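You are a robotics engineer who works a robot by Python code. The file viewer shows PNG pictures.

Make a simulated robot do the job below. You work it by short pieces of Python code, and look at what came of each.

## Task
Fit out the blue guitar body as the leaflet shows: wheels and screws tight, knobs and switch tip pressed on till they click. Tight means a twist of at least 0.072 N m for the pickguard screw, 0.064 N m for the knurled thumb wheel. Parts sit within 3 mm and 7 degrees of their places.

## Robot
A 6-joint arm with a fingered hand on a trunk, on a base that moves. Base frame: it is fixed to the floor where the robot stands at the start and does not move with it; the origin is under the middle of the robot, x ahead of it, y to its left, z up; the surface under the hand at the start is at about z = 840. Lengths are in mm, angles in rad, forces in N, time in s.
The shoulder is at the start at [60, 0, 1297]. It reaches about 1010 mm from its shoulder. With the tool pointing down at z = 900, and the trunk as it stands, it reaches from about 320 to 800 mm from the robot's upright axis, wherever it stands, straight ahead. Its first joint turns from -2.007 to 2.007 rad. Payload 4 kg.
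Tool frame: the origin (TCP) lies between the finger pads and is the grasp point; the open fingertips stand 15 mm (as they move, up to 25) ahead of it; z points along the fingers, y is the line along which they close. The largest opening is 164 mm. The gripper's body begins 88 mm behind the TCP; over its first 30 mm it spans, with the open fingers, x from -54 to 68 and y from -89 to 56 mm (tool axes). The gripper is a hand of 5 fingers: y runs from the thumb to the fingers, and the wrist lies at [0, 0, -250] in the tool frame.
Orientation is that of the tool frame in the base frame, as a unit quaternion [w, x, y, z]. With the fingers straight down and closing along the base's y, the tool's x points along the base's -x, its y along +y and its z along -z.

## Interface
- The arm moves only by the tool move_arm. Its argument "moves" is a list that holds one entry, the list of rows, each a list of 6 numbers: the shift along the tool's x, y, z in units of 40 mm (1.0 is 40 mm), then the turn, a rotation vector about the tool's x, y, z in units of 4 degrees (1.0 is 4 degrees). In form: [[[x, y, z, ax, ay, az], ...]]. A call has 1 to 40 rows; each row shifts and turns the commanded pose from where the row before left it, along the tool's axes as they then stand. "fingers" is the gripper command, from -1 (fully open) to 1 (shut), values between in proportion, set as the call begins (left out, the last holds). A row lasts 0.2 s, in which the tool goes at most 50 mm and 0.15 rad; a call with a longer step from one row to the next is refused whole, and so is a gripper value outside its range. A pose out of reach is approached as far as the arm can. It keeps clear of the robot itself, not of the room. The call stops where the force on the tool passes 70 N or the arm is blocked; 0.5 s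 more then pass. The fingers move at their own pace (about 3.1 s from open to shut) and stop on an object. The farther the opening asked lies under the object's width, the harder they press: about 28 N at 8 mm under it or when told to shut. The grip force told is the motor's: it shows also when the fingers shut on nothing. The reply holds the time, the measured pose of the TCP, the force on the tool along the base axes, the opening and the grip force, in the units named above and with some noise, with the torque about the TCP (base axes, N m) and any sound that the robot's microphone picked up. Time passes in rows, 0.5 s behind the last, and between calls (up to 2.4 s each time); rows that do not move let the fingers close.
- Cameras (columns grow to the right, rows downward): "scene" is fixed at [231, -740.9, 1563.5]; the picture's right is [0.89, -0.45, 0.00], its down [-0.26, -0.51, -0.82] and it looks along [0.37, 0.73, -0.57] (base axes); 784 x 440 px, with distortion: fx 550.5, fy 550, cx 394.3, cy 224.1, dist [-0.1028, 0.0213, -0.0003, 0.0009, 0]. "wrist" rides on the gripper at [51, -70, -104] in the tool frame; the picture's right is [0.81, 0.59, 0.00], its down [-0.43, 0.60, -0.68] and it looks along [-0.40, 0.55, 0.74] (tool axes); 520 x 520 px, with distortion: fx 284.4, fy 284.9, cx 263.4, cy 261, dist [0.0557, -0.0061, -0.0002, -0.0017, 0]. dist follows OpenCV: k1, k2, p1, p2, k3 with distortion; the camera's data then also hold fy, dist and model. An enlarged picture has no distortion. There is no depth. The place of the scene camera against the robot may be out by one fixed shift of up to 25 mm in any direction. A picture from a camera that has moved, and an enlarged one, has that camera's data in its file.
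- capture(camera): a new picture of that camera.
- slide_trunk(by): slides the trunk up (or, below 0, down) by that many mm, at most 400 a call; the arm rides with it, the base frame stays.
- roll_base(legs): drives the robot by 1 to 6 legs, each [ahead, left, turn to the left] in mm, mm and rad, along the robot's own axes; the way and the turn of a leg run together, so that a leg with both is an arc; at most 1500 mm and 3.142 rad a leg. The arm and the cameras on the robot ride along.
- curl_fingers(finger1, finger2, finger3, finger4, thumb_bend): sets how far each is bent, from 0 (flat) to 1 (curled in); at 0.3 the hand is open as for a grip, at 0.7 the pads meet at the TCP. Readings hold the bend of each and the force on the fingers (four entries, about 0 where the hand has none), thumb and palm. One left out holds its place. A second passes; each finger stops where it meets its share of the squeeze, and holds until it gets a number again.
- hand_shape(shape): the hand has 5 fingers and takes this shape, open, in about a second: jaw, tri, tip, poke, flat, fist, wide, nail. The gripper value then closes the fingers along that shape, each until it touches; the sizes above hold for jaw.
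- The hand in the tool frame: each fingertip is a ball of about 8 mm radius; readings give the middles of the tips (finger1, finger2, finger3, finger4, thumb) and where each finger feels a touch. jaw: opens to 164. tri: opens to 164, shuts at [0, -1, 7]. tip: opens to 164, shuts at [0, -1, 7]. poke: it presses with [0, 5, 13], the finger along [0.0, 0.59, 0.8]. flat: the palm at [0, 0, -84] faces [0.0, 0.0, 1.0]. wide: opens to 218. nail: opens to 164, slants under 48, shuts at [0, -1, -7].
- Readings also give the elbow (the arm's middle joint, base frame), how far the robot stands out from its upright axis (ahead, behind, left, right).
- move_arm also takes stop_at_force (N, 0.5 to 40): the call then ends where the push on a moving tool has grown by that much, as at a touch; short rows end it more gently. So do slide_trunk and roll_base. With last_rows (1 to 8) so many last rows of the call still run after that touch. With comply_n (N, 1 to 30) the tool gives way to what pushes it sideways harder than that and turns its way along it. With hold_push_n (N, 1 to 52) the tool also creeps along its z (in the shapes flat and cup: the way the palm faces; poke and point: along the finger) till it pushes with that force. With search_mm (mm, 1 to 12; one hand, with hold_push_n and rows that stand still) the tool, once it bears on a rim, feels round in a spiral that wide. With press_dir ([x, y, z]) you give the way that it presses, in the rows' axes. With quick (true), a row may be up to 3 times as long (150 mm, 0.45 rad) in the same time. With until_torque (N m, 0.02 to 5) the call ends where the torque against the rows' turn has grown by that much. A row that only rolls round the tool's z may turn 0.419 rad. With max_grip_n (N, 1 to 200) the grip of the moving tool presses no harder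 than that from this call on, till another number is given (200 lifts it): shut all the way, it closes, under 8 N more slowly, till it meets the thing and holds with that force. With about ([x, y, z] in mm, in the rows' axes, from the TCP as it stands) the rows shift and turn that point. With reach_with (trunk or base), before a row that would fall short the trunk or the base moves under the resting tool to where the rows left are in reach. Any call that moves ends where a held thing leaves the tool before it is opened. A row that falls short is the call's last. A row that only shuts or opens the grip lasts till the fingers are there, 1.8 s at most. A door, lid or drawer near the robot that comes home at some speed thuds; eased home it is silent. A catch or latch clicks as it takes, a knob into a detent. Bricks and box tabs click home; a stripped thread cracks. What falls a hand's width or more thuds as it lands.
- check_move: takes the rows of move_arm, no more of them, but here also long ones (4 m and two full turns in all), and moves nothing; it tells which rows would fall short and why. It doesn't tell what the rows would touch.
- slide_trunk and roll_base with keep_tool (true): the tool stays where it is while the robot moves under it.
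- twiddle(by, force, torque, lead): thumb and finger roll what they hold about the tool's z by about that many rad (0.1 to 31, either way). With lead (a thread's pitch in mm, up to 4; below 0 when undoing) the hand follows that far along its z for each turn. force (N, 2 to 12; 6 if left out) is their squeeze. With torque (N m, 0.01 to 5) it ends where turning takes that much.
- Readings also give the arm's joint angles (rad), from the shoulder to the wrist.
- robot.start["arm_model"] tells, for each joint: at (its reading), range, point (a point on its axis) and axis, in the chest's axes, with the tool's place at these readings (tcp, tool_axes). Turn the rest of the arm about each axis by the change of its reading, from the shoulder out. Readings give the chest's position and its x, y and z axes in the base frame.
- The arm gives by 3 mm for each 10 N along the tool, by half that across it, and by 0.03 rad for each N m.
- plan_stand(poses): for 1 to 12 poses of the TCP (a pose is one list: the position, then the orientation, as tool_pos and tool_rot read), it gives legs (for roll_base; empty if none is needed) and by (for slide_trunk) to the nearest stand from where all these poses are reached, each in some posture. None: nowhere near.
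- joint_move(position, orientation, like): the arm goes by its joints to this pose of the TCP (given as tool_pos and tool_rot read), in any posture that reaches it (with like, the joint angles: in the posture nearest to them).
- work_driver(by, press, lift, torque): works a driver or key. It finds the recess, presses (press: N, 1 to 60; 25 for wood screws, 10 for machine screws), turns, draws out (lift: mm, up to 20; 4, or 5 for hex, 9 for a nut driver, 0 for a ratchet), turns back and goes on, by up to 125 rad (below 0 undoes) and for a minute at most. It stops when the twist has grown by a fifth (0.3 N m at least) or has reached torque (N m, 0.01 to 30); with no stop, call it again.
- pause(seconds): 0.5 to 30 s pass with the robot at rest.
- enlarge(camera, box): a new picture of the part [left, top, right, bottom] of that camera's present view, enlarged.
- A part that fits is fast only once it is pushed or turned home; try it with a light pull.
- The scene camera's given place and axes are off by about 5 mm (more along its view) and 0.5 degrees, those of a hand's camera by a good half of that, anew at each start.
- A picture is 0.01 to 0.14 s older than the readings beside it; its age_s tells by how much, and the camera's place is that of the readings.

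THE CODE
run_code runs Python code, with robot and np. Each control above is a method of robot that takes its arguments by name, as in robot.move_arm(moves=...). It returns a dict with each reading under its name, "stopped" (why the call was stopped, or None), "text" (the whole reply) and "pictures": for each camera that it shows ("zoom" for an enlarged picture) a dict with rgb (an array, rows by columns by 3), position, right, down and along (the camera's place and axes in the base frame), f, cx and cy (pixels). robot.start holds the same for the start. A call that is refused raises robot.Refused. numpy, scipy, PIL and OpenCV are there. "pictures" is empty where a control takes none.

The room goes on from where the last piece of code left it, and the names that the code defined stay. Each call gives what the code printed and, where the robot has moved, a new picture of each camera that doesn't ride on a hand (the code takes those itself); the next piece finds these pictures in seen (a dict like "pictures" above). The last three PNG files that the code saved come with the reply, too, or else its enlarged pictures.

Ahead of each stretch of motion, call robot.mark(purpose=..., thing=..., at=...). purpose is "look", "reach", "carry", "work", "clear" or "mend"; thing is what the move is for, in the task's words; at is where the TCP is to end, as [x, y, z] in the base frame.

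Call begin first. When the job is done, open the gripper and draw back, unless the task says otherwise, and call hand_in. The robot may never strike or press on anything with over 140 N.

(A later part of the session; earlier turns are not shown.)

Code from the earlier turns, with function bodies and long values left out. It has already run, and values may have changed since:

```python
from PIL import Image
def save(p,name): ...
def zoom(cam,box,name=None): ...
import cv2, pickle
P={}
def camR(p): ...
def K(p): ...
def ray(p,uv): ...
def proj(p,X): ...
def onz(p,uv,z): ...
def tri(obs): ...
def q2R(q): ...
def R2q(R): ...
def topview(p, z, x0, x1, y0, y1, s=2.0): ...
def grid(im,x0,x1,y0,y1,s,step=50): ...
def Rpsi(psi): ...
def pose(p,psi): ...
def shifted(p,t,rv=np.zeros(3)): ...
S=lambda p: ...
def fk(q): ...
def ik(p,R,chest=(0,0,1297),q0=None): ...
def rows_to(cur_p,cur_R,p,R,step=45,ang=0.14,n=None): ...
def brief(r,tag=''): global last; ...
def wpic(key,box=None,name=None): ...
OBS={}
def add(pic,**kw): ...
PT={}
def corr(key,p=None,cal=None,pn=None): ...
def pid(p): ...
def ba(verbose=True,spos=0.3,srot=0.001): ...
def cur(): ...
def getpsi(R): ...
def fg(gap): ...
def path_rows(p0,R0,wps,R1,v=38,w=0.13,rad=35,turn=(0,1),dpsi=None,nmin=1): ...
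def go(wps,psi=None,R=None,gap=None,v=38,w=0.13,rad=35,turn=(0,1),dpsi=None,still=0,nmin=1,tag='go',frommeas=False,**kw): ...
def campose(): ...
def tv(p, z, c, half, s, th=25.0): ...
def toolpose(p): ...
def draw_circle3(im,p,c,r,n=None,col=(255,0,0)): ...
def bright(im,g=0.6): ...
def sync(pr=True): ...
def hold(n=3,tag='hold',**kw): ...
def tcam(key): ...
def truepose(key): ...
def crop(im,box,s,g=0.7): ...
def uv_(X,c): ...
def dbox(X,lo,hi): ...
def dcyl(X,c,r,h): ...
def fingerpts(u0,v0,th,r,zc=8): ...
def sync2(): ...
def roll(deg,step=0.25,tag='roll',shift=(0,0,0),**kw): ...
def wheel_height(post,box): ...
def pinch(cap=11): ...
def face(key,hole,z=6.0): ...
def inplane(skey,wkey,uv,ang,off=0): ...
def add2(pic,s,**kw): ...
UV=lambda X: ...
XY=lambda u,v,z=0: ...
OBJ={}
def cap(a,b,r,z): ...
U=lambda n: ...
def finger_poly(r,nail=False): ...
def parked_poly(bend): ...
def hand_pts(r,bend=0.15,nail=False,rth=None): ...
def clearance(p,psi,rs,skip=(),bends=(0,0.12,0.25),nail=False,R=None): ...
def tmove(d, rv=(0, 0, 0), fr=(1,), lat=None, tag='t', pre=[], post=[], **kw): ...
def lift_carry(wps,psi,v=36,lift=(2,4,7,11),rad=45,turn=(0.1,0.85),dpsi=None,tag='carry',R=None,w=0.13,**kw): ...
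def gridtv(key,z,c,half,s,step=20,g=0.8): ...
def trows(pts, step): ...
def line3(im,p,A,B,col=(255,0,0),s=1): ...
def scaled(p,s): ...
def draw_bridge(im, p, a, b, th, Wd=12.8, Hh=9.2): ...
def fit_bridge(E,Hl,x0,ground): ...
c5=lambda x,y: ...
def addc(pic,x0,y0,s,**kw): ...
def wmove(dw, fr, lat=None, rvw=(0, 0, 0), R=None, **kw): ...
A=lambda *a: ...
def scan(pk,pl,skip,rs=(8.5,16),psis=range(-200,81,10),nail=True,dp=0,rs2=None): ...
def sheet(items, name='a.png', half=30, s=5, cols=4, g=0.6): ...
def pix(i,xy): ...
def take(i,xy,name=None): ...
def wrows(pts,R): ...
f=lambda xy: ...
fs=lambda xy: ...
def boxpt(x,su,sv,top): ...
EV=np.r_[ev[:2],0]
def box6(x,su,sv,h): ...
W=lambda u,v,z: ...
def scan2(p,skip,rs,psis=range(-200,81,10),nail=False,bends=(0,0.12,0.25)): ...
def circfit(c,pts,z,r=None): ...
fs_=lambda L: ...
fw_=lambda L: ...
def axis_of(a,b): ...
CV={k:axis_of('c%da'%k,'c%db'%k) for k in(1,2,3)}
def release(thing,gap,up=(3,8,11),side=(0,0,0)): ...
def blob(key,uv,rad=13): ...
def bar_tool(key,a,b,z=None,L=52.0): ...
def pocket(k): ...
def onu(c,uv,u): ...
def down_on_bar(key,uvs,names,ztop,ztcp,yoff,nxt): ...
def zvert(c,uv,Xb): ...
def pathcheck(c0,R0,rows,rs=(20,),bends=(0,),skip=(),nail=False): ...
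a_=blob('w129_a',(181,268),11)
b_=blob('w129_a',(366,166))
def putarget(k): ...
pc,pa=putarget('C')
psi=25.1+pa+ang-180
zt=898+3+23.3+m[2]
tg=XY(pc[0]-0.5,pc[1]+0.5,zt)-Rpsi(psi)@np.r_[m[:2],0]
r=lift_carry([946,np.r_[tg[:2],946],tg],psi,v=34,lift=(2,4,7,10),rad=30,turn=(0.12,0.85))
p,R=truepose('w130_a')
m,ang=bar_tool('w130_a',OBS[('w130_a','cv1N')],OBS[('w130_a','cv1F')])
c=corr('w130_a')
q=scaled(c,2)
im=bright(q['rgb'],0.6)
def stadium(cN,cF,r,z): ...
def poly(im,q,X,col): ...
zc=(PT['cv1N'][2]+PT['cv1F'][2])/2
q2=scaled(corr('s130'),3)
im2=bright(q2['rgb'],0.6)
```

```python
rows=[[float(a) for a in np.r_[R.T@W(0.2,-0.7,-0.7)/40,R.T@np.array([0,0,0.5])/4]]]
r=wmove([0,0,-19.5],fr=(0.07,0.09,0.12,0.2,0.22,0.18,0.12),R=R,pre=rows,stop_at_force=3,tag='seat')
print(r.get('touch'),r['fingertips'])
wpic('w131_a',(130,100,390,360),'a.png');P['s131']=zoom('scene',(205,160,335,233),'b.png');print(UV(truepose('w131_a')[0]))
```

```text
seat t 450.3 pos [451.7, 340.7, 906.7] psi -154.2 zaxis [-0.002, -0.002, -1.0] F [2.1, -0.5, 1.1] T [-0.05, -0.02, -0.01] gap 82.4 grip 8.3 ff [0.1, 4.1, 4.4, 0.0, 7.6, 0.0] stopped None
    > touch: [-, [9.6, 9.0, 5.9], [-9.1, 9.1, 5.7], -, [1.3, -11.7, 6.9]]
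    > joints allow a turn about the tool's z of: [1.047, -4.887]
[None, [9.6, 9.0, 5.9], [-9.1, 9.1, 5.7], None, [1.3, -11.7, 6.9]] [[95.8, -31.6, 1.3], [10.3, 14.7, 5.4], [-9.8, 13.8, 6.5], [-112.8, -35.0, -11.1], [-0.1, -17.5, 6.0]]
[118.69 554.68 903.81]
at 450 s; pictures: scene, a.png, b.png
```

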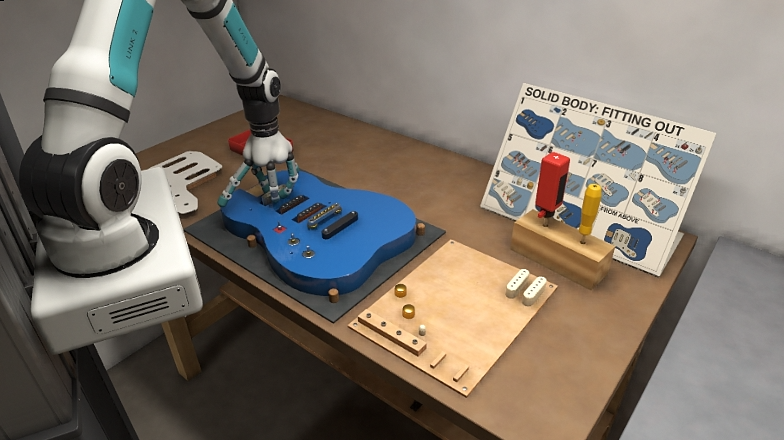

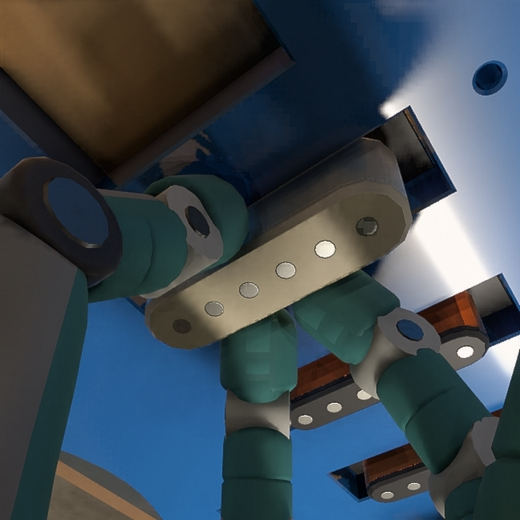

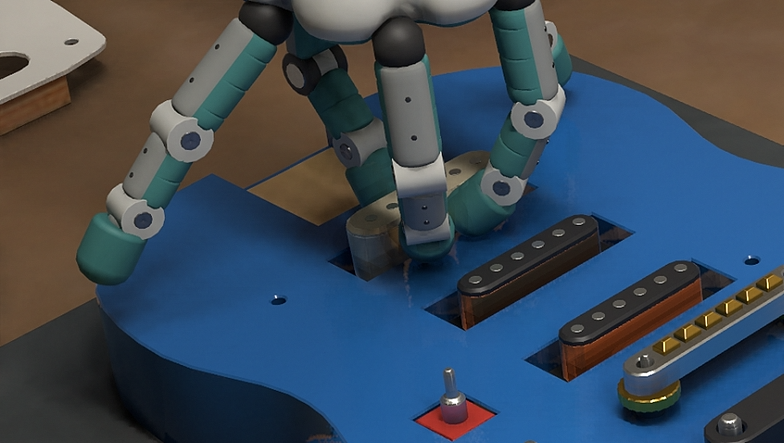

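```python
P['s132']=zoom('scene',(465,250,595,323),'a.png');c=corr('s132')
for n in('c2a','c2b','c3a','c3b'): print(n,proj(c,PT[n]))
```

```text
c2a [266.43 207.52]
c2b [344.17 125.97]
c3a [381.46 260.86]
c3b [457.1  174.87]
at 450 s; pictures: a.png
```

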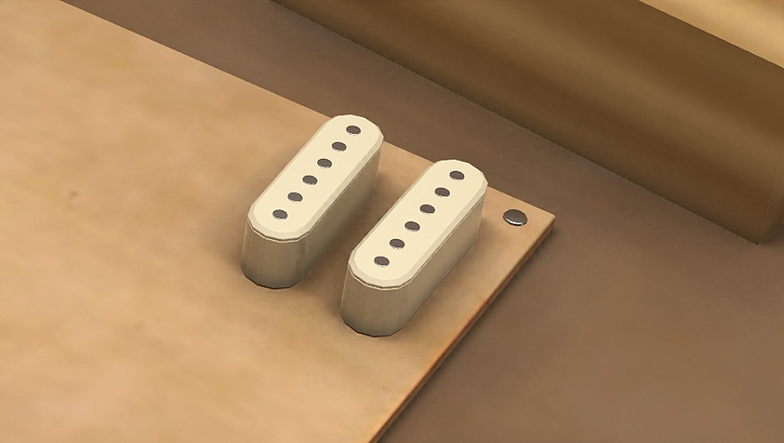

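```python
for n,uv in(('d2a',(280,214)),('d2b',(353,130))):
    b=blob('s132',uv,11);PT[n]=onz(c,b,867.9);add('s132',**{n:b})
CV[2]=axis_of('d2a','d2b');print(CV[2],U('d2a'),U('d2b'))
OBJ['cov2']=[(U('d2a')[:2],U('d2b')[:2],10,868)];OBJ['cov3']=[(U('c3a')[:2],U('c3b')[:2],10,868)];OBJ['puC']=[(A(118,533),A(118,585),10,901)]
c2,a2=CV[2]
for dv,dy in((-13,0),(-13,4),(-13,6),(-15,3),(-10,8)):
    psi=25.1+a2-180+dy;tg=XY(c2[0],c2[1]+dv,869.1)+0.0*Rpsi(psi)[:,1]
    print(dv,dy,clearance(tg,psi,(23.5,),bends=(0,),skip=('cov2',)))
```

```text
blob [279.6 213.9] r 6.0 contrast -116
  blob [353.  129.4] r 5.6 contrast -125
(array([-442.74,  665.04,  867.9 ]), np.float64(1.6366326741257233)) [-443.48  639.1   867.9 ] [-442.    690.98  867.9 ]
-13 0 [('f3', 'cov3', -5.3), ('f2', 'cov3', -4.9), ('f1@0.00', 'dblock', -1.7), ('f1@0.00', 'red', 6.1)]
-13 4 [('f3', 'cov3', -6.2), ('f2', 'cov3', -3.8), ('f1@0.00', 'dblock', 2.1), ('f1@0.00', 'red', 12.9)]
-13 6 [('f3', 'cov3', -6.4), ('f2', 'cov3', -3.2), ('f1@0.00', 'dblock', 4.2), ('f1@0.00', 'red', 16.6)]
-15 3 [('f3', 'cov3', -5.7), ('f2', 'cov3', -4.1), ('f1@0.00', 'dblock', 3.1), ('f1@0.00', 'red', 12.8)]
-10 8 [('f3', 'cov3', -6.7), ('f2', 'cov3', -2.5), ('f1@0.00', 'dblock', 3.5), ('f1@0.00', 'red', 18.1)]
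at 450 s; pictures: none, as the robot has not moved
```

```python
release('pickup cover',31,up=(3,8,14))
psi=25.1+a2-180+4;tg=XY(c2[0],c2[1]-14,869.1)
robot.mark(purpose='reach',thing='pickup cover',at=[float(x) for x in tg])
c0,R0=sync2();hv=tg-2.5*EV;wps=[c0+[0,0,14],np.r_[hv[:2]-25*EV[:2],942],np.r_[hv[:2],893]]
kw=dict(v=36,rad=30)
rows=path_rows(c0,R0,wps,Rpsi(psi),**kw);pc_=pathcheck(c0,R0,rows,rs=(23.5,),bends=(0,));print(len(rows),pc_)
if pc_[0][0][2]>3:
    r=go(wps,psi=psi,**kw);print(r['fingertips'])
    wpic('w133_a',(130,130,390,390),'a.png');P['s133']=zoom('scene',(235,165,365,238),'b.png')
    print([proj(corr('w133_a'),PT[n]) for n in('d2a','d2b','c3a','c3b')])
```

```text
open t 452.4 pos [451.1, 340.3, 931.5] psi -154.2 zaxis [0.0, 0.0, -1.0] F [-1.1, -0.6, 0.2] T [0.02, 0.02, -0.03] gap 30.4 grip 0.0 ff [0.1, 0.1, 0.0, 0.1, 0.1, 0.0] stopped None
    > joints allow a turn about the tool's z of: [1.047, -4.887]
20 [(('f1@0.00', 'dblock', 5.6), 19), (('f1@0.00', 'dblock', 9.3), 18), (('f3', 'bridge', 19.0), 4)]
go t 457.0 pos [779.2, -125.4, 893.2] psi -149.0 zaxis [-0.003, -0.005, -1.0] F [0.0, 0.2, -0.8] T [-0.01, -0.02, -0.01] gap 30.4 grip 0.0 ff [0.1, 0.0, 0.1, 0.0, 0.0, 0.0] stopped None
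    > joints allow a turn about the tool's z of: [2.094, -3.84]
    err [4.09 0.42 0.2 ]
[[110.1, -35.8, -8.9], [12.9, 18.2, 5.9], [-14.1, 18.6, 7.4], [-113.8, -37.0, -11.1], [-0.2, -23.0, 6.6]]
[array([216.3 , 203.01]), array([392.31, 112.66]), array([279.4, 281.9]), array([442.17, 215.87])]
at 457 s; pictures: scene, a.png, b.png
```

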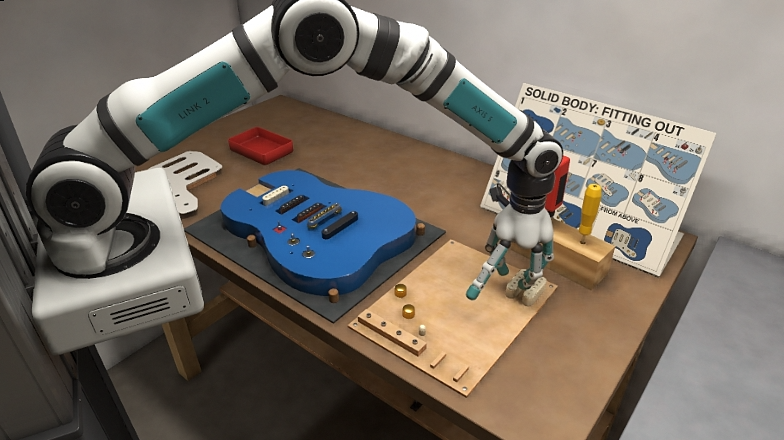

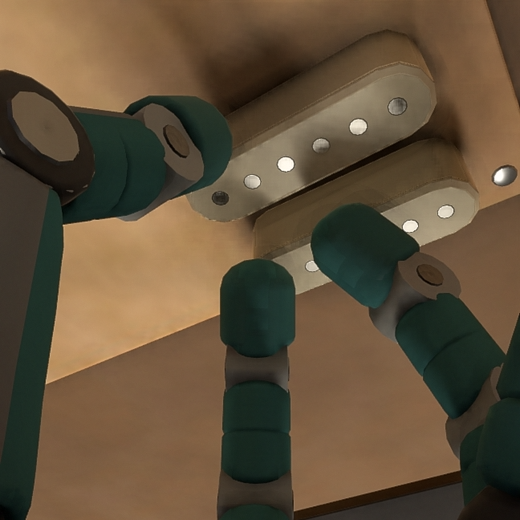

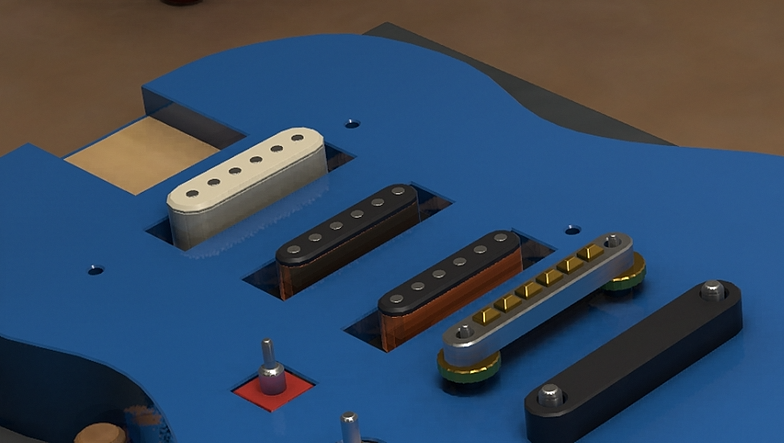

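```python
for uv in((192,192),(297,138)): print(UV(onu(corr('s133'),blob('s133',uv,9),118.0)))
a_=np.array((221,198.));b_=np.array((397.5,106));add('w133_a',d2a=a_,d2b=b_,c3b=blob('w133_a',(446,212),11));ba(verbose=False,spos=0.8,srot=0.003)
p,R=truepose('w133_a');print(UV(p),R[:,2]);bar_tool('w133_a',a_,b_);m,ang=bar_tool('w133_a',a_,b_,p[2]-867.9)
# the cover's centre line under the far finger (x=+13.5) is to lie at y=-0.3
yl=m[1]+(13.5-m[0])*np.tan(np.radians(ang));dx=m[0]-14;print(yl,dx)
r=tmove((dx,yl+0.3+dx*np.tan(np.radians(ang)),p[2]-869.6),fr=(0.08,0.22,0.25,0.2,0.15,0.1),lat=(0.7,0.3),stop_at_force=3,tag='down');print(r.get('touch'))
wpic('w134_a',(130,130,390,390),'a.png');p,R=truepose('w134_a');print(UV(p))
P['s134']=zoom('scene',(465,250,595,323),'b.png')
```

```text
blob [191.8 193. ] r 4.5 contrast -123
[118.   532.07 901.73]
  blob [296.8 137.2] r 4.3 contrast -125
[118.   584.08 901.59]
  blob [445.1 211.3] r 6.5 contrast 71
wrist [ 3.37 -0.57  1.44] [ 0.17 -0.29 -0.18] sd [0.23 0.55 0.66] [0.06 0.07 0.06]
scene [ -1.23   9.92 -20.43] [0.29 0.23 0.49] cost 115.0259189368536 1320
  off w3_b p1b [-4.1   1.24]
[-441.52  651.63  891.73] [-0.   -0.01 -1.  ]
  bar mid [14.1   2.45 24.38] len 52.00 turn about z 4.03
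  bar mid [14.27  2.14 23.83] len 51.77 turn about z 4.03
2.0904828436470857 0.2730809482339289
down t 458.6 pos [779.3, -128.8, 871.9] psi -149.0 zaxis [-0.001, -0.004, -1.0] F [0.3, 0.6, -0.4] T [-0.02, 0.0, -0.01] gap 30.4 grip 0.0 ff [0.1, 0.0, 0.0, 0.1, 0.0, 0.1] stopped None
    > joints allow a turn about the tool's z of: [2.094, -3.84]
None
[-446.09  652.21  870.56]
at 459 s; pictures: scene, a.png, b.png
```

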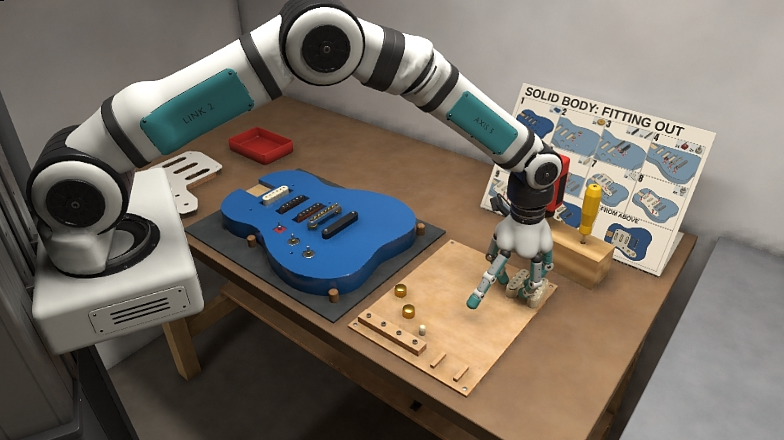

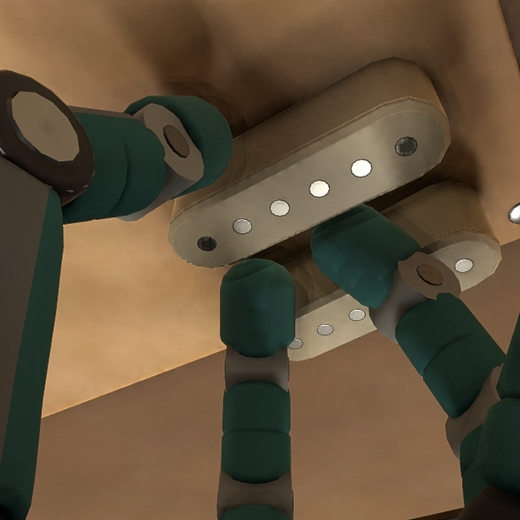

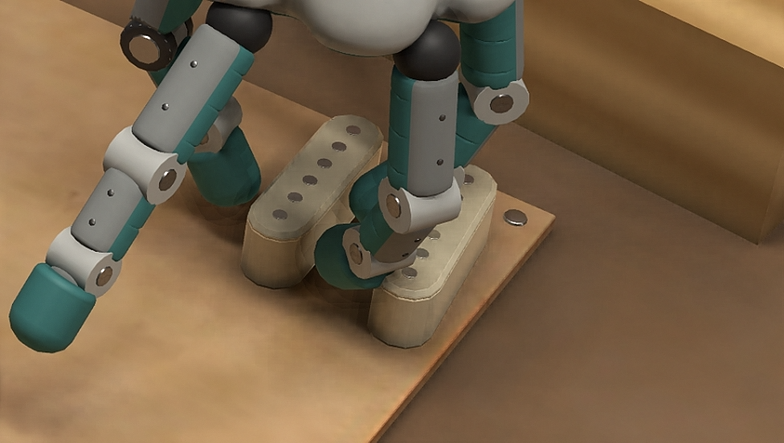

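```python
m,ang=bar_tool('w134_a',np.array((206.5,243.5)),np.array((405.5,146.)))
r=brief(robot.move_arm(moves=[[[0,-0.5/40,max(0,m[2]-1.2)*0.7/40,0,0,0]]+[[0.]*6]*2],fingers=1.0,max_grip_n=8),'pinch');print(r['fingertips'],r['bend'])
r=brief(robot.curl_fingers(finger1=0.2,finger4=0),'keep');print(r['fingertips'],r['bend'])
wpic('w135_a',(130,130,390,390),'a.png')
```

```text
bar mid [13.49 -0.23  3.06] len 52.00 turn about z 4.12
pinch t 459.7 pos [780.6, -127.7, 869.4] psi -149.0 zaxis [-0.003, -0.005, -1.0] F [-0.4, 0.2, -0.2] T [-0.01, 0.01, 0.01] gap 19.7 grip 8.2 ff [0.0, 3.8, 3.7, 0.0, 7.6, 0.1] stopped None
    > mean force: [0.04, -0.21, 0.19]
    > touch: [-, [9.5, 9.0, 7.3], [-9.6, 7.7, 6.0], -, [0.1, -11.6, 5.4]]
    > joints allow a turn about the tool's z of: [2.094, -3.84]
[[106.8, -35.1, -5.4], [9.3, 15.8, 7.2], [-9.7, 13.8, 6.1], [-108.2, -33.9, -7.0], [-0.1, -17.5, 6.0]] [0.1, 0.65, 0.66, 0.1, 0.65]
keep t 460.7 pos [780.6, -127.7, 869.6] psi -149.0 zaxis [-0.001, -0.004, -1.0] F [-0.1, 0.9, -0.3] T [0.0, -0.01, 0.01] gap 88.0 grip 7.4 ff [0.0, 3.8, 3.9, 0.1, 7.8, 0.1] stopped None
    > mean force: [0.0, 0.11, 0.18]
    > touch: [-, [9.7, 9.6, 6.3], [-10.6, 7.7, 5.9], -, [-0.3, -11.6, 6.0]]
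[[100.8, -32.6, -2.4], [9.3, 15.8, 7.2], [-9.7, 13.8, 6.1], [-108.2, -33.9, -7.0], [-0.1, -17.5, 6.0]] [0.17, 0.65, 0.66, 0.1, 0.65]
at 461 s; pictures: scene, a.png
```

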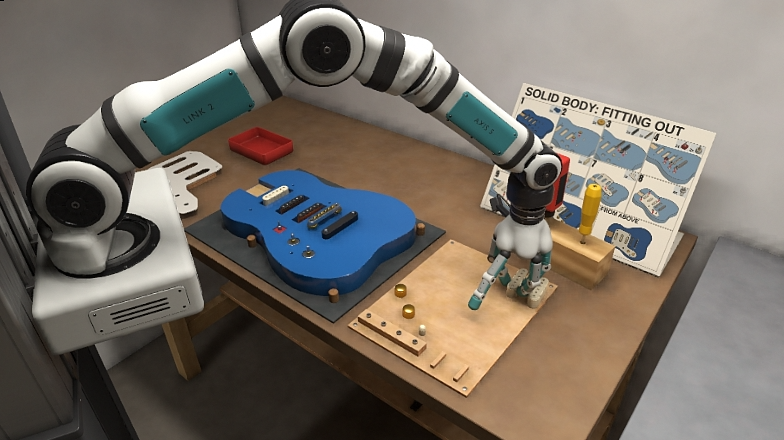

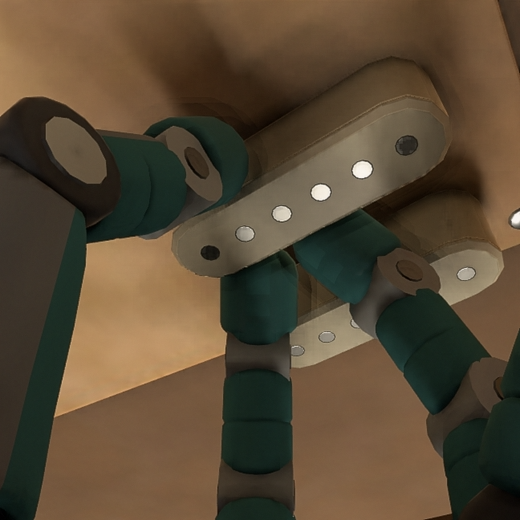

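```python
a_=blob('w135_a',(210,253),11);b_=blob('w135_a',(406,145),14);m,ang=bar_tool('w135_a',a_,b_)
pc,pa=putarget('B');print(pc,pa)
psi=25.1+pa+ang-180;zt=898+3.3+23.3+m[2];tg=XY(pc[0]+0.5,pc[1]+0.3,zt)-Rpsi(psi)@np.r_[m[:2],0]
robot.mark(purpose='carry',thing='pickup cover',at=[float(x) for x in np.r_[tg[:2],905]])
c0,_=sync2()
r=lift_carry([np.r_[c0[:2]-12*EV[:2],946],np.r_[tg[:2],946],tg],psi,v=34,lift=(2,4,7,10),rad=30,turn=(0.2,0.85))
print(r.get('touch'),r['fingertips']);del OBJ['cov2']
wpic('w136_a',(130,100,390,360),'b.png');P['s136']=zoom('scene',(225,165,355,238),'c.png')
p,R=truepose('w136_a');cs_=corr('s136');t=tcam('w136_a')
ends=[m+s_*26*np.array([np.cos(np.radians(ang)),np.sin(np.radians(ang)),0]) for s_ in(-1,1)]
sheet([('w136_a','k2FL'),('w136_a','k2FR'),('w136_a','plAF'),('w136_a','k3FR'),('w136_a','postN'),('w136_a','h_FR'),('w136_a','k1NR'),('w136_a','k3NR')]+[('w136_a',tuple(np.round(proj(t,e)))) for e in ends]+[('s136',tuple(np.round(proj(cs_,p+R@e)))) for e in ends],g=0.6)
```

```text
blob [209.9 252.5] r 8.3 contrast -45
  blob [407.2 145. ] r 10.1 contrast -35
  bar mid [14.22 -0.75  0.09] len 52.00 turn about z 1.06
[ 63.68 559.  ] 0.03881726572026025
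carry t 465.5 pos [465.0, 289.1, 927.0] psi -153.8 zaxis [0.0, 0.0, -1.0] F [0.3, -0.5, -1.1] T [0.0, 0.03, 0.0] gap 87.5 grip 7.9 ff [0.0, 3.9, 3.9, 0.0, 7.7, 0.0] stopped None
    > touch: [-, [9.7, 8.7, 7.0], [-9.5, 7.8, 6.1], -, [-0.4, -11.1, 5.9]]
    > joints allow a turn about the tool's z of: [1.047, -4.712]
    err [-1.83  0.67  2.31] [0.17, 0.65, 0.66, 0.1, 0.65]
[None, [9.7, 8.7, 7.0], [-9.5, 7.8, 6.1], None, [-0.4, -11.1, 5.9]] [[100.8, -32.6, -2.4], [9.9, 14.5, 5.8], [-8.8, 14.5, 5.8], [-108.2, -33.9, -7.0], [-0.1, -17.5, 6.0]]
0 w136_a k2FL cross at [151, 150]
1 w136_a k2FR cross at [451, 150]
2 w136_a plAF cross at [752, 152]
3 w136_a k3FR cross at [1295, 151]
4 w136_a postN cross at [154, 451]
5 w136_a h_FR cross at [885, 452]
6 w136_a k1NR cross at [751, 453]
7 w136_a k3NR cross at [1050, 451]
8 w136_a (np.float64(210.0), np.float64(311.0)) cross at [152, 752]
9 w136_a (np.float64(407.0), np.float64(204.0)) cross at [452, 752]
10 s136 (np.float64(337.0), np.float64(180.0)) cross at [752, 752]
11 s136 (np.float64(443.0), np.float64(122.0)) cross at [1052, 752]
at 466 s; pictures: scene, b.png, c.png, a.png
```

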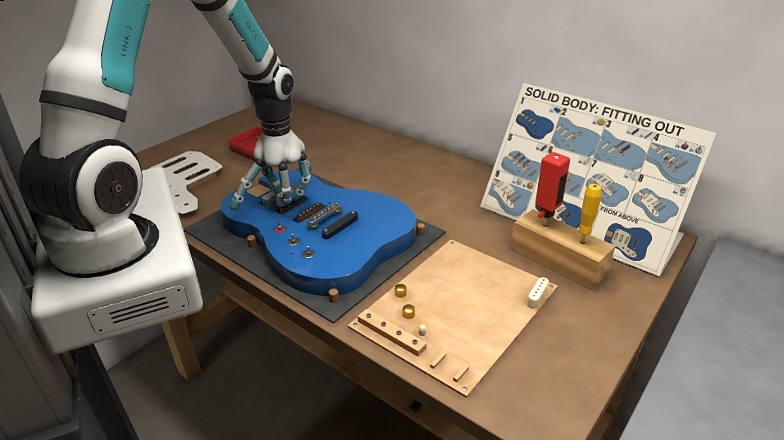

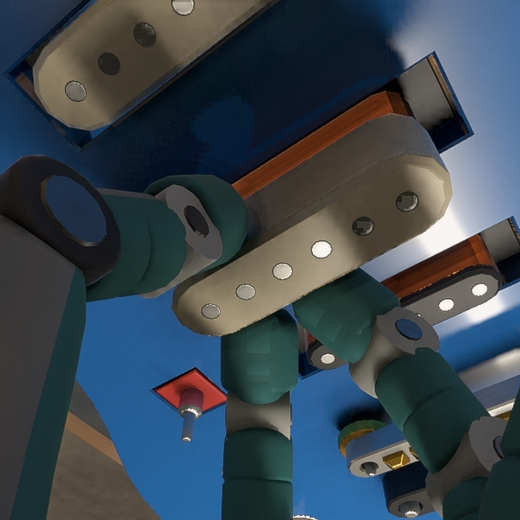

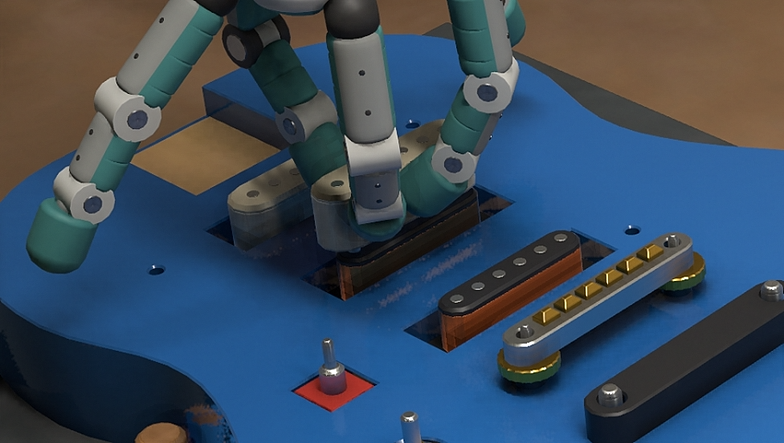

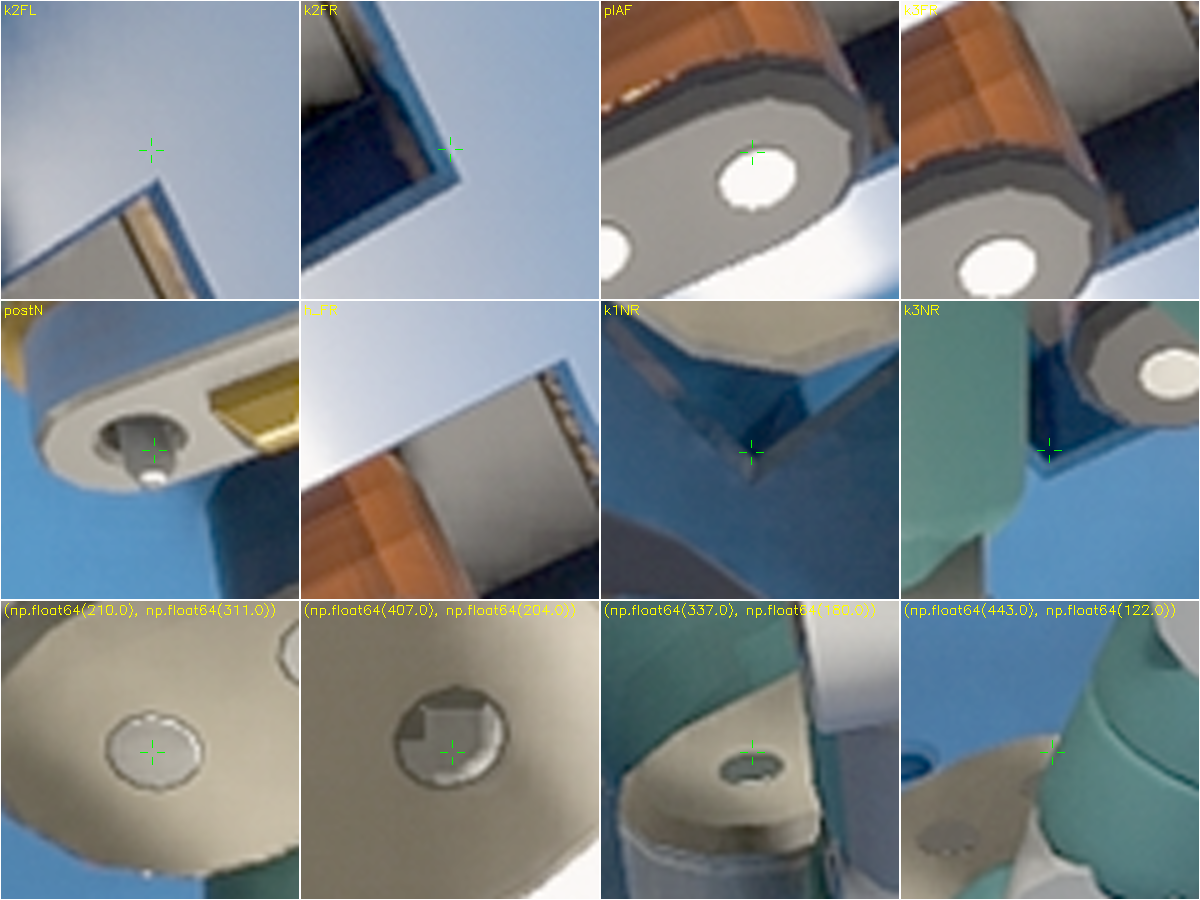

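```python
for i,xy in[(0,(158,177)),(1,(462,180)),(2,(757,179)),(4,(153,479)),(6,(752,484)),(7,(1046,479))]: take(i,xy)
take(5,(566,357),'k3FL');take(8,(154,751),'cv2N');take(9,(452,738),'cv2F');take(10,(750,768),'cv2N')
ba(verbose=False,spos=0.8,srot=0.003)
p,R=truepose('w136_a');print(UV(p),getpsi(R),R[:,2])
print(U('cv2N'),R.T@(PT['cv2N']-p))
m,ang=bar_tool('w136_a',OBS[('w136_a','cv2N')],OBS[('w136_a','cv2F')]);cc=UV(p+R@m);print(cc,getpsi(R)+180-25.1-ang,putarget('B'))
print('5th pole by scene',UV(onz(corr('s136'),pix(11,(948,836)),cc[2])))
```

```text
wrist [ 3.36 -0.57  1.42] [ 0.17 -0.29 -0.18] sd [0.23 0.54 0.66] [0.06 0.07 0.06]
scene [ -1.26   9.88 -20.52] [0.3  0.23 0.49] cost 117.88703715184133 1346
  off w3_b p1b [-4.12  1.25]
[ 65.48 543.7  926.03] -153.72359715617515 [ 0.  0. -1.]
[ 66.34 531.87 925.67] [-11.81  -1.11   0.34]
  bar mid [14.42 -1.04  0.06] len 52.00 turn about z 0.45
[ 66.81 558.1  926.01] 0.7228344307353387 (array([ 63.67, 559.  ]), np.float64(0.019655051117334166))
5th pole by scene [ 64.85 572.15 926.01]
at 466 s; pictures: none, as the robot has not moved
```

```python
rows=[[float(a) for a in np.r_[R.T@W(-2.2,0.8,-1.0)/40,R.T@np.array([0,0,-0.4])/4]]]
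r=wmove([0,0,-20],fr=(0.07,0.09,0.12,0.2,0.22,0.18,0.12),R=R,pre=rows,stop_at_force=3,tag='seat')
print(r.get('touch'),r['fingertips'])
wpic('w137_a',(130,100,390,360),'a.png');P['s137']=zoom('scene',(225,165,355,238),'b.png');print(UV(truepose('w137_a')[0]))
```

```text
seat t 467.6 pos [468.0, 287.1, 906.2] psi -154.2 zaxis [0.002, 0.0, -1.0] F [0.1, 1.2, -0.2] T [0.03, 0.0, 0.01] gap 87.5 grip 7.7 ff [0.0, 3.7, 3.9, 0.0, 7.8, 0.0] stopped None
    > touch: [-, [10.1, 9.5, 6.3], [-8.5, 8.2, 6.2], -, [-0.3, -11.5, 5.8]]
    > joints allow a turn about the tool's z of: [1.047, -4.712]
[None, [10.1, 9.5, 6.3], [-8.5, 8.2, 6.2], None, [-0.3, -11.5, 5.8]] [[100.8, -32.6, -2.4], [9.9, 14.5, 5.8], [-8.8, 14.5, 5.8], [-108.2, -33.9, -7.0], [-0.1, -17.5, 6.0]]
[ 63.97 545.15 904.75]
at 468 s; pictures: scene, a.png, b.png
```

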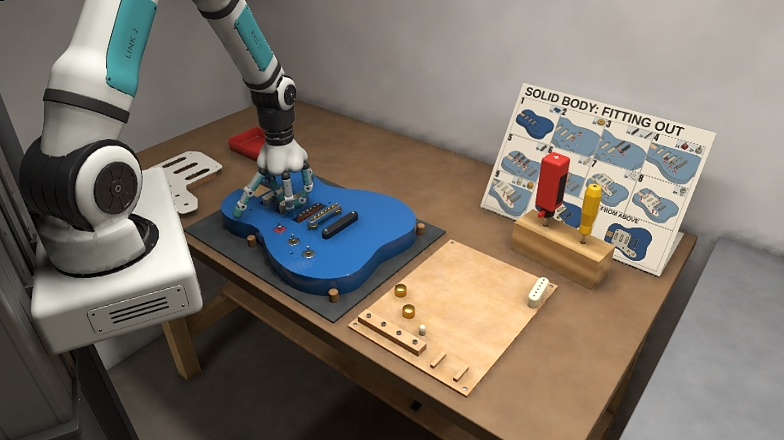

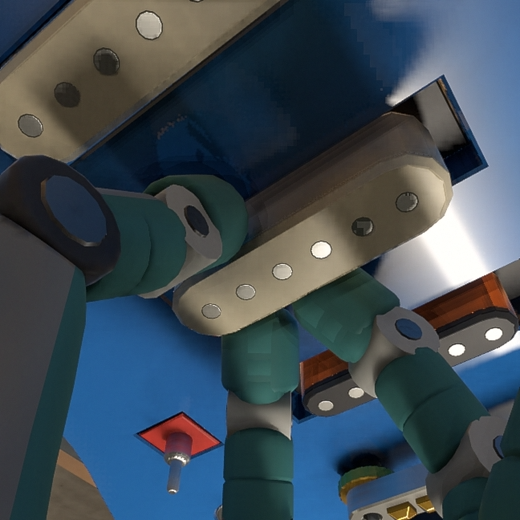

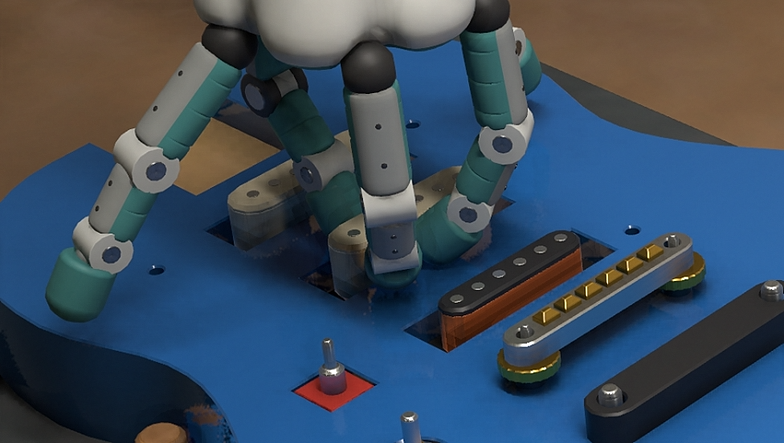

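```python
P['s138']=zoom('scene',(465,250,595,323),'a.png');c=corr('s138')
for n,uv in(('d3a',(409,273)),('d3b',(468,179))):
    b=blob('s138',uv,11);PT[n]=onz(c,b,867.9);add('s138',**{n:b})
CV[3]=axis_of('d3a','d3b');print(CV[3],U('d3a'),U('d3b'),np.linalg.norm(PT['d3a']-PT['d3b']))
OBJ['cov3']=[(U('d3a')[:2],U('d3b')[:2],10,868)];OBJ['puB']=[(A(63.7,533),A(63.7,585),10,901.6)]
c3,a3=CV[3];axv=XY(np.sin(np.radians(a3)),np.cos(np.radians(a3)),0)
for dv,dy in((-13,0),(-13,4),(-13,8),(-10,8),(-10,12)):
    psi=25.1+a3-180+dy;tg=XY(c3[0],c3[1],869.1)+dv*axv+1.5*Rpsi(psi)[:,1]
    print(dv,dy,clearance(tg,psi,(26,),bends=(0,),skip=('cov3',)),ik(tg,Rpsi(psi),chest=(73,-15,1202))[1]<1e-3)
print(clearance(XY(10-1,559.4-12,904.8),-154.9,(17.5,23),bends=(0,0.15),skip=('puA','body')))
```

```text
blob [411.6 272.5] r 6.1 contrast -125
  blob [469.1 179.4] r 5.8 contrast -124
(array([-485.77,  665.54,  867.9 ]), np.float64(6.453896625242556)) [-488.68  639.79  867.9 ] [-482.85  691.29  867.9 ] 51.82972599629106
-13 0 [('f1@0.00', 'dblock', -2.7), ('f1@0.00', 'red', 4.7), ('f2', 'dblock', 50.8), ('f1@0.00', 'yellow', 51.5)] True
-13 4 [('f1@0.00', 'dblock', 1.6), ('f1@0.00', 'red', 6.5), ('f2', 'dblock', 48.1), ('f1@0.00', 'cov3', 54.2)] True
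-13 8 [('f1@0.00', 'dblock', 6.4), ('f1@0.00', 'red', 10.1), ('f2', 'dblock', 45.5), ('f1@0.00', 'cov3', 55.5)] True
-10 8 [('f1@0.00', 'dblock', 3.5), ('f1@0.00', 'red', 7.1), ('f2', 'dblock', 42.6), ('f1@0.00', 'cov3', 57.2)] True
-10 12 [('f1@0.00', 'dblock', 8.8), ('f1@0.00', 'red', 12.3), ('f2', 'dblock', 40.3), ('f1@0.00', 'cov3', 58.5)] True
[('f2', 'bridge', 2.4), ('f3', 'bridge', 2.5), ('f3', 'posts', 5.6), ('th', 'puB', 6.6)]
at 468 s; pictures: a.png
```

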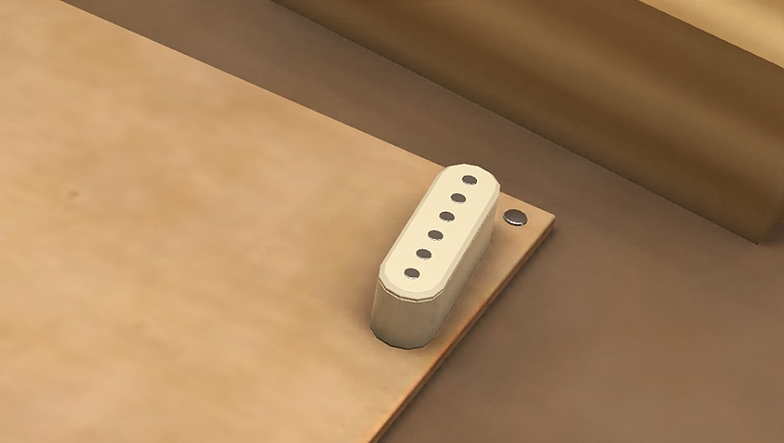

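```python
release('pickup cover',31,up=(3,8,14))
psi=25.1+a3-180+8;tg=XY(c3[0],c3[1],869.1)-13*axv+1.5*Rpsi(psi)[:,1]
robot.mark(purpose='reach',thing='pickup cover',at=[float(x) for x in tg])
c0,R0=sync2();hv=tg-3*EV;wps=[c0+[0,0,14],np.r_[hv[:2]-30*EV[:2],942],np.r_[hv[:2],893]]
kw=dict(v=36,rad=30,turn=(0.1,0.8))
rows=path_rows(c0,R0,wps,Rpsi(psi),**kw);pc_=pathcheck(c0,R0,rows,rs=(26,),bends=(0,));print(len(rows),pc_)
if pc_[0][0][2]>3:
    r=go(wps,psi=psi,gap=36,**kw);print(r['fingertips'])
    wpic('w139_a',(130,130,390,390),'a.png');P['s139']=zoom('scene',(235,165,365,238),'b.png')
    print([proj(corr('w139_a'),PT[n]) for n in('d3a','d3b')])
```

```text
open t 469.7 pos [468.5, 286.2, 931.9] psi -154.2 zaxis [0.002, 0.0, -1.0] F [0.7, -0.6, -0.7] T [0.03, 0.01, -0.02] gap 31.2 grip 0.1 ff [0.0, 0.0, 0.0, 0.0, 0.0, 0.0] stopped None
    > joints allow a turn about the tool's z of: [1.047, -4.712]
19 [(('f1@0.00', 'dblock', 9.4), 18), (('f1@0.00', 'dblock', 14.1), 17), (('th', 'bridge', 18.6), 4)]
go t 474.7 pos [797.0, -168.5, 893.4] psi -140.5 zaxis [-0.001, 0.002, -1.0] F [-0.8, 0.3, -0.1] T [0.01, -0.01, 0.03] gap 36.6 grip 0.1 ff [0.1, 0.0, 0.1, 0.0, 0.0, 0.0] stopped None
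    > joints allow a turn about the tool's z of: [2.269, -3.665]
    err [ 1.09 -1.69  0.4 ]
[[112.5, -37.2, -11.1], [15.2, 20.7, 6.2], [-15.7, 20.9, 6.6], [-111.2, -35.9, -8.8], [0.3, -25.7, 5.7]]
[array([219.1 , 191.86]), array([403.34, 110.25])]
at 475 s; pictures: scene, a.png, b.png
```

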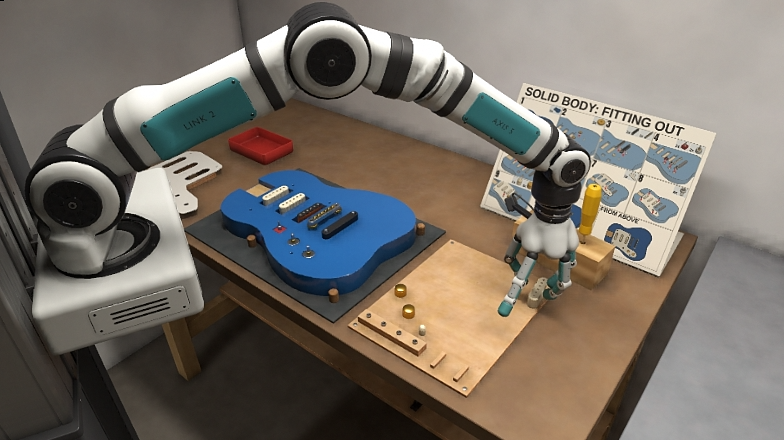

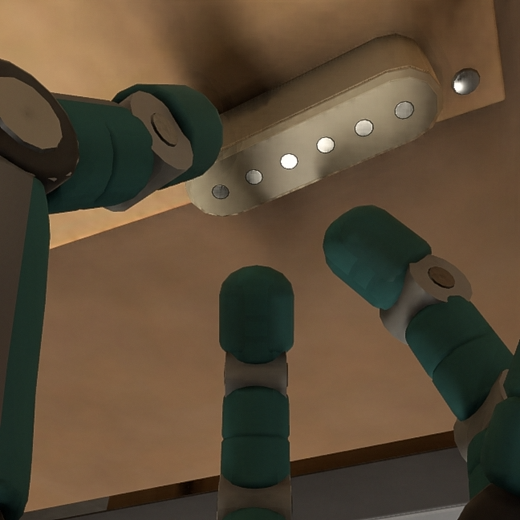

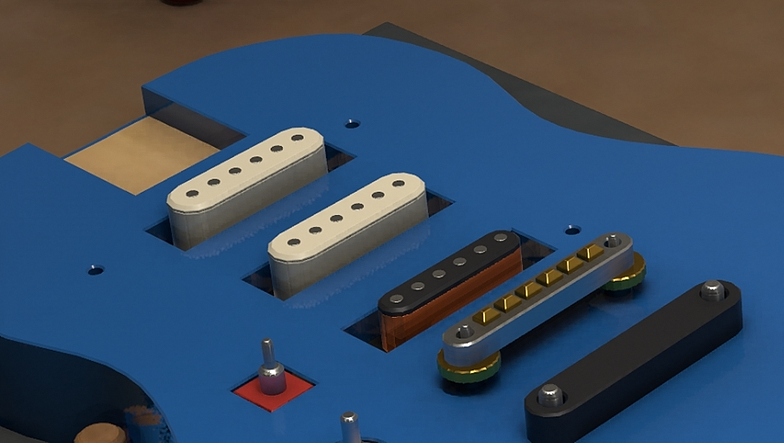

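```python
a_=np.array((220.5,191.5));b_=np.array((404.5,109.8));add('w139_a',d3a=a_,d3b=b_);ba(verbose=False,spos=0.8,srot=0.003)
p,R=truepose('w139_a');print(UV(p),R[:,2]);bar_tool('w139_a',a_,b_);m,ang=bar_tool('w139_a',a_,b_,p[2]-867.9)
dx=m[0]-13.5;yl=m[1]+(dx-m[0])*np.tan(np.radians(ang));print(dx,yl)
r=tmove((dx,yl+1.8,p[2]-868.8),fr=(0.1,0.27,0.3,0.22,0.11),lat=(0.7,0.3),stop_at_force=3,tag='down');print(r.get('touch'))
wpic('w140_a',(130,130,390,390),'b.png');p,R=truepose('w140_a');print(UV(p))
if not r['stopped'] and p[2]<870.3:
    r=hold(3,gap=0,max_grip_n=8,tag='pinch');print(r['fingertips'],r['bend'])
    r=brief(robot.curl_fingers(finger1=0.2,finger4=0),'keep');print(r['fingertips'],r['bend'])
    wpic('w141_a',(130,130,390,390),'a.png')
```

```text
wrist [ 3.36 -0.57  1.42] [ 0.17 -0.29 -0.18] sd [0.23 0.54 0.66] [0.06 0.07 0.06]
scene [ -1.29   9.86 -20.48] [0.3  0.23 0.48] cost 117.91218113005746 1360
  off w3_b p1b [-4.12  1.25]
[-487.55  650.38  891.42] [-0. -0. -1.]
  bar mid [15.22  2.43 24.27] len 52.00 turn about z 8.07
  bar mid [15.45  2.02 23.52] len 51.70 turn about z 8.07
1.9469278233836782 0.10833844339242904
down t 476.2 pos [799.3, -167.0, 868.4] psi -140.5 zaxis [-0.001, 0.002, -1.0] F [-0.4, 0.0, 0.0] T [0.03, -0.04, -0.01] gap 36.6 grip 0.0 ff [0.1, 0.1, 0.1, 0.0, 0.1, 0.1] stopped None
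    > joints allow a turn about the tool's z of: [2.269, -3.665]
None
[-487.88  652.98  867.81]
pinch t 477.7 pos [799.3, -166.9, 868.3] psi -140.5 zaxis [-0.001, 0.002, -1.0] F [-0.2, 0.2, 0.1] T [0.02, -0.01, 0.02] gap 20.4 grip 8.3 ff [0.0, 3.6, 3.1, 0.0, 6.8, 0.1] stopped None
    > mean force: [-0.13, -0.07, 0.35]
    > touch: [-, [10.4, 7.9, 6.4], [-8.8, 7.7, 6.2], -, [0.2, -12.1, 5.7]]
    > joints allow a turn about the tool's z of: [2.269, -3.665]
[[108.5, -35.0, -6.5], [10.2, 13.8, 5.8], [-9.1, 14.6, 6.0], [-104.8, -34.6, -4.4], [-0.5, -17.7, 6.1]] [0.08, 0.66, 0.66, 0.11, 0.65]
keep t 478.6 pos [799.3, -167.0, 868.4] psi -140.5 zaxis [-0.001, 0.002, -1.0] F [-0.8, -0.7, 0.2] T [0.02, -0.03, 0.0] gap 91.7 grip 7.4 ff [0.1, 3.9, 3.9, 0.0, 7.7, 0.1] stopped None
    > mean force: [0.08, -0.11, -0.49]
    > touch: [-, [10.0, 8.6, 5.2], [-9.1, 7.0, 5.9], -, [0.1, -11.8, 6.0]]
[[105.5, -34.5, -4.4], [9.3, 13.7, 6.1], [-9.4, 13.3, 6.0], [-100.0, -33.1, 0.9], [-0.5, -17.7, 6.1]] [0.12, 0.66, 0.66, 0.16, 0.65]
at 479 s; pictures: scene, b.png, a.png
```

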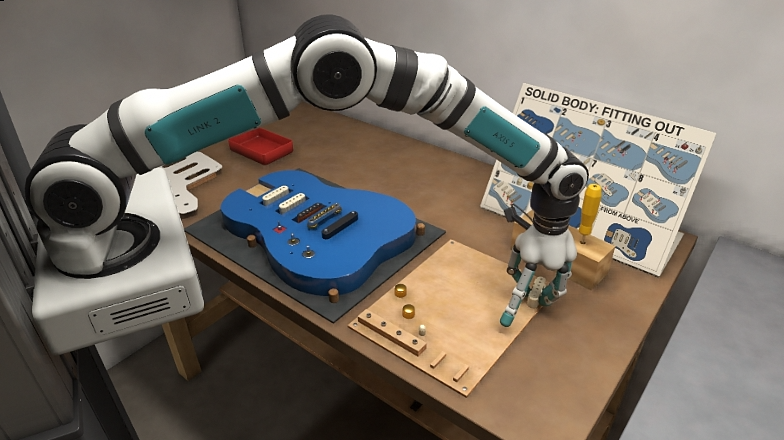

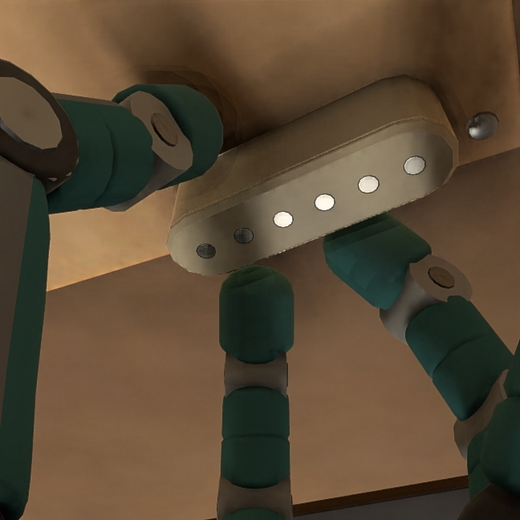

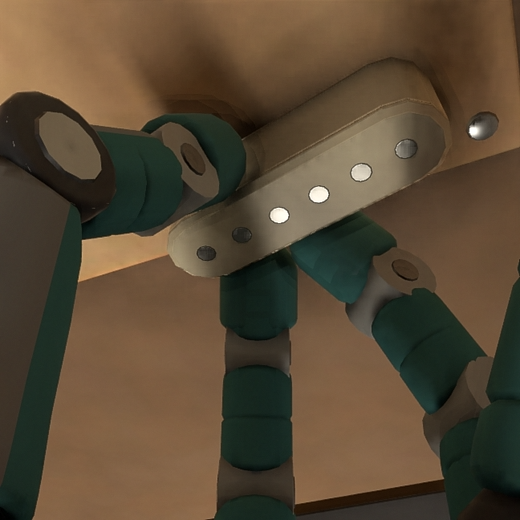

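```python
a_=np.array((206.,253.5));b_=np.array((406,148.5));m,ang=bar_tool('w141_a',a_,b_)
pc,pa=putarget('A');print(pc,pa)
psi=25.1+pa+ang-180;zt=898+3.3+23.3+m[2];tg=XY(pc[0]-0.5,pc[1]+0.5,zt)-Rpsi(psi)@np.r_[m[:2],0]
robot.mark(purpose='carry',thing='pickup cover',at=[float(x) for x in np.r_[tg[:2],905]])
c0,_=sync2()
r=lift_carry([np.r_[c0[:2]-18*EV[:2],948],np.r_[tg[:2],948],tg],psi,v=34,lift=(2,4,7,10),rad=26,turn=(0.25,0.85))
print(r.get('touch'),r['fingertips']);del OBJ['cov3']
wpic('w142_a',(130,100,390,360),'b.png');P['s142']=zoom('scene',(245,175,375,248),'c.png')
p,R=truepose('w142_a');cs_=corr('s142');t=tcam('w142_a')
ends=[m+s_*26*np.array([np.cos(np.radians(ang)),np.sin(np.radians(ang)),0]) for s_ in(-1,1)]
ii=lambda a:tuple(int(round(x)) for x in a)
sheet([('w142_a','k3FL'),('w142_a','k3FR'),('w142_a','h_FR'),('w142_a','postF'),('w142_a','k2NR'),('w142_a','swT4'),('w142_a','studN'),('w142_a','swNL')]+[('w142_a',ii(proj(t,e))) for e in ends]+[('s142',ii(proj(cs_,p+R@e))) for e in ends],g=0.6)
```

```text
bar mid [13.77 -1.16 -0.75] len 52.00 turn about z 2.02
[ 10.04 559.57] -0.212430053793949
carry t 484.2 pos [492.6, 237.2, 924.4] psi -153.0 zaxis [-0.002, 0.001, -1.0] F [0.0, -0.5, -0.3] T [0.0, 0.03, -0.03] gap 91.8 grip 8.0 ff [0.0, 3.9, 3.9, 0.1, 7.8, 0.1] stopped None
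    > touch: [-, [9.6, 8.4, 5.3], [-9.6, 7.3, 6.2], -, [0.7, -12.5, 6.0]]
    > joints allow a turn about the tool's z of: [1.222, -4.712]
    err [ 1.22 -1.76  0.55] [0.12, 0.66, 0.66, 0.17, 0.65]
[None, [9.6, 8.4, 5.3], [-9.6, 7.3, 6.2], None, [0.7, -12.5, 6.0]] [[105.5, -34.5, -4.4], [9.3, 13.7, 6.1], [-9.4, 13.3, 6.0], [-99.5, -33.1, 0.0], [-0.5, -17.7, 6.1]]
0 w142_a k3FL cross at [150, 150]
1 w142_a k3FR cross at [454, 153]
2 w142_a h_FR cross at [843, 153]
3 w142_a postF cross at [1180, 154]
4 w142_a k2NR cross at [154, 454]
5 w142_a swT4 cross at [453, 454]
6 w142_a studN cross at [753, 454]
7 w142_a swNL cross at [983, 451]
8 w142_a (206, 312) cross at [152, 752]
9 w142_a (406, 207) cross at [452, 752]
10 s142 (330, 178) cross at [752, 752]
11 s142 (435, 118) cross at [1052, 752]
at 484 s; pictures: scene, b.png, c.png, a.png
```

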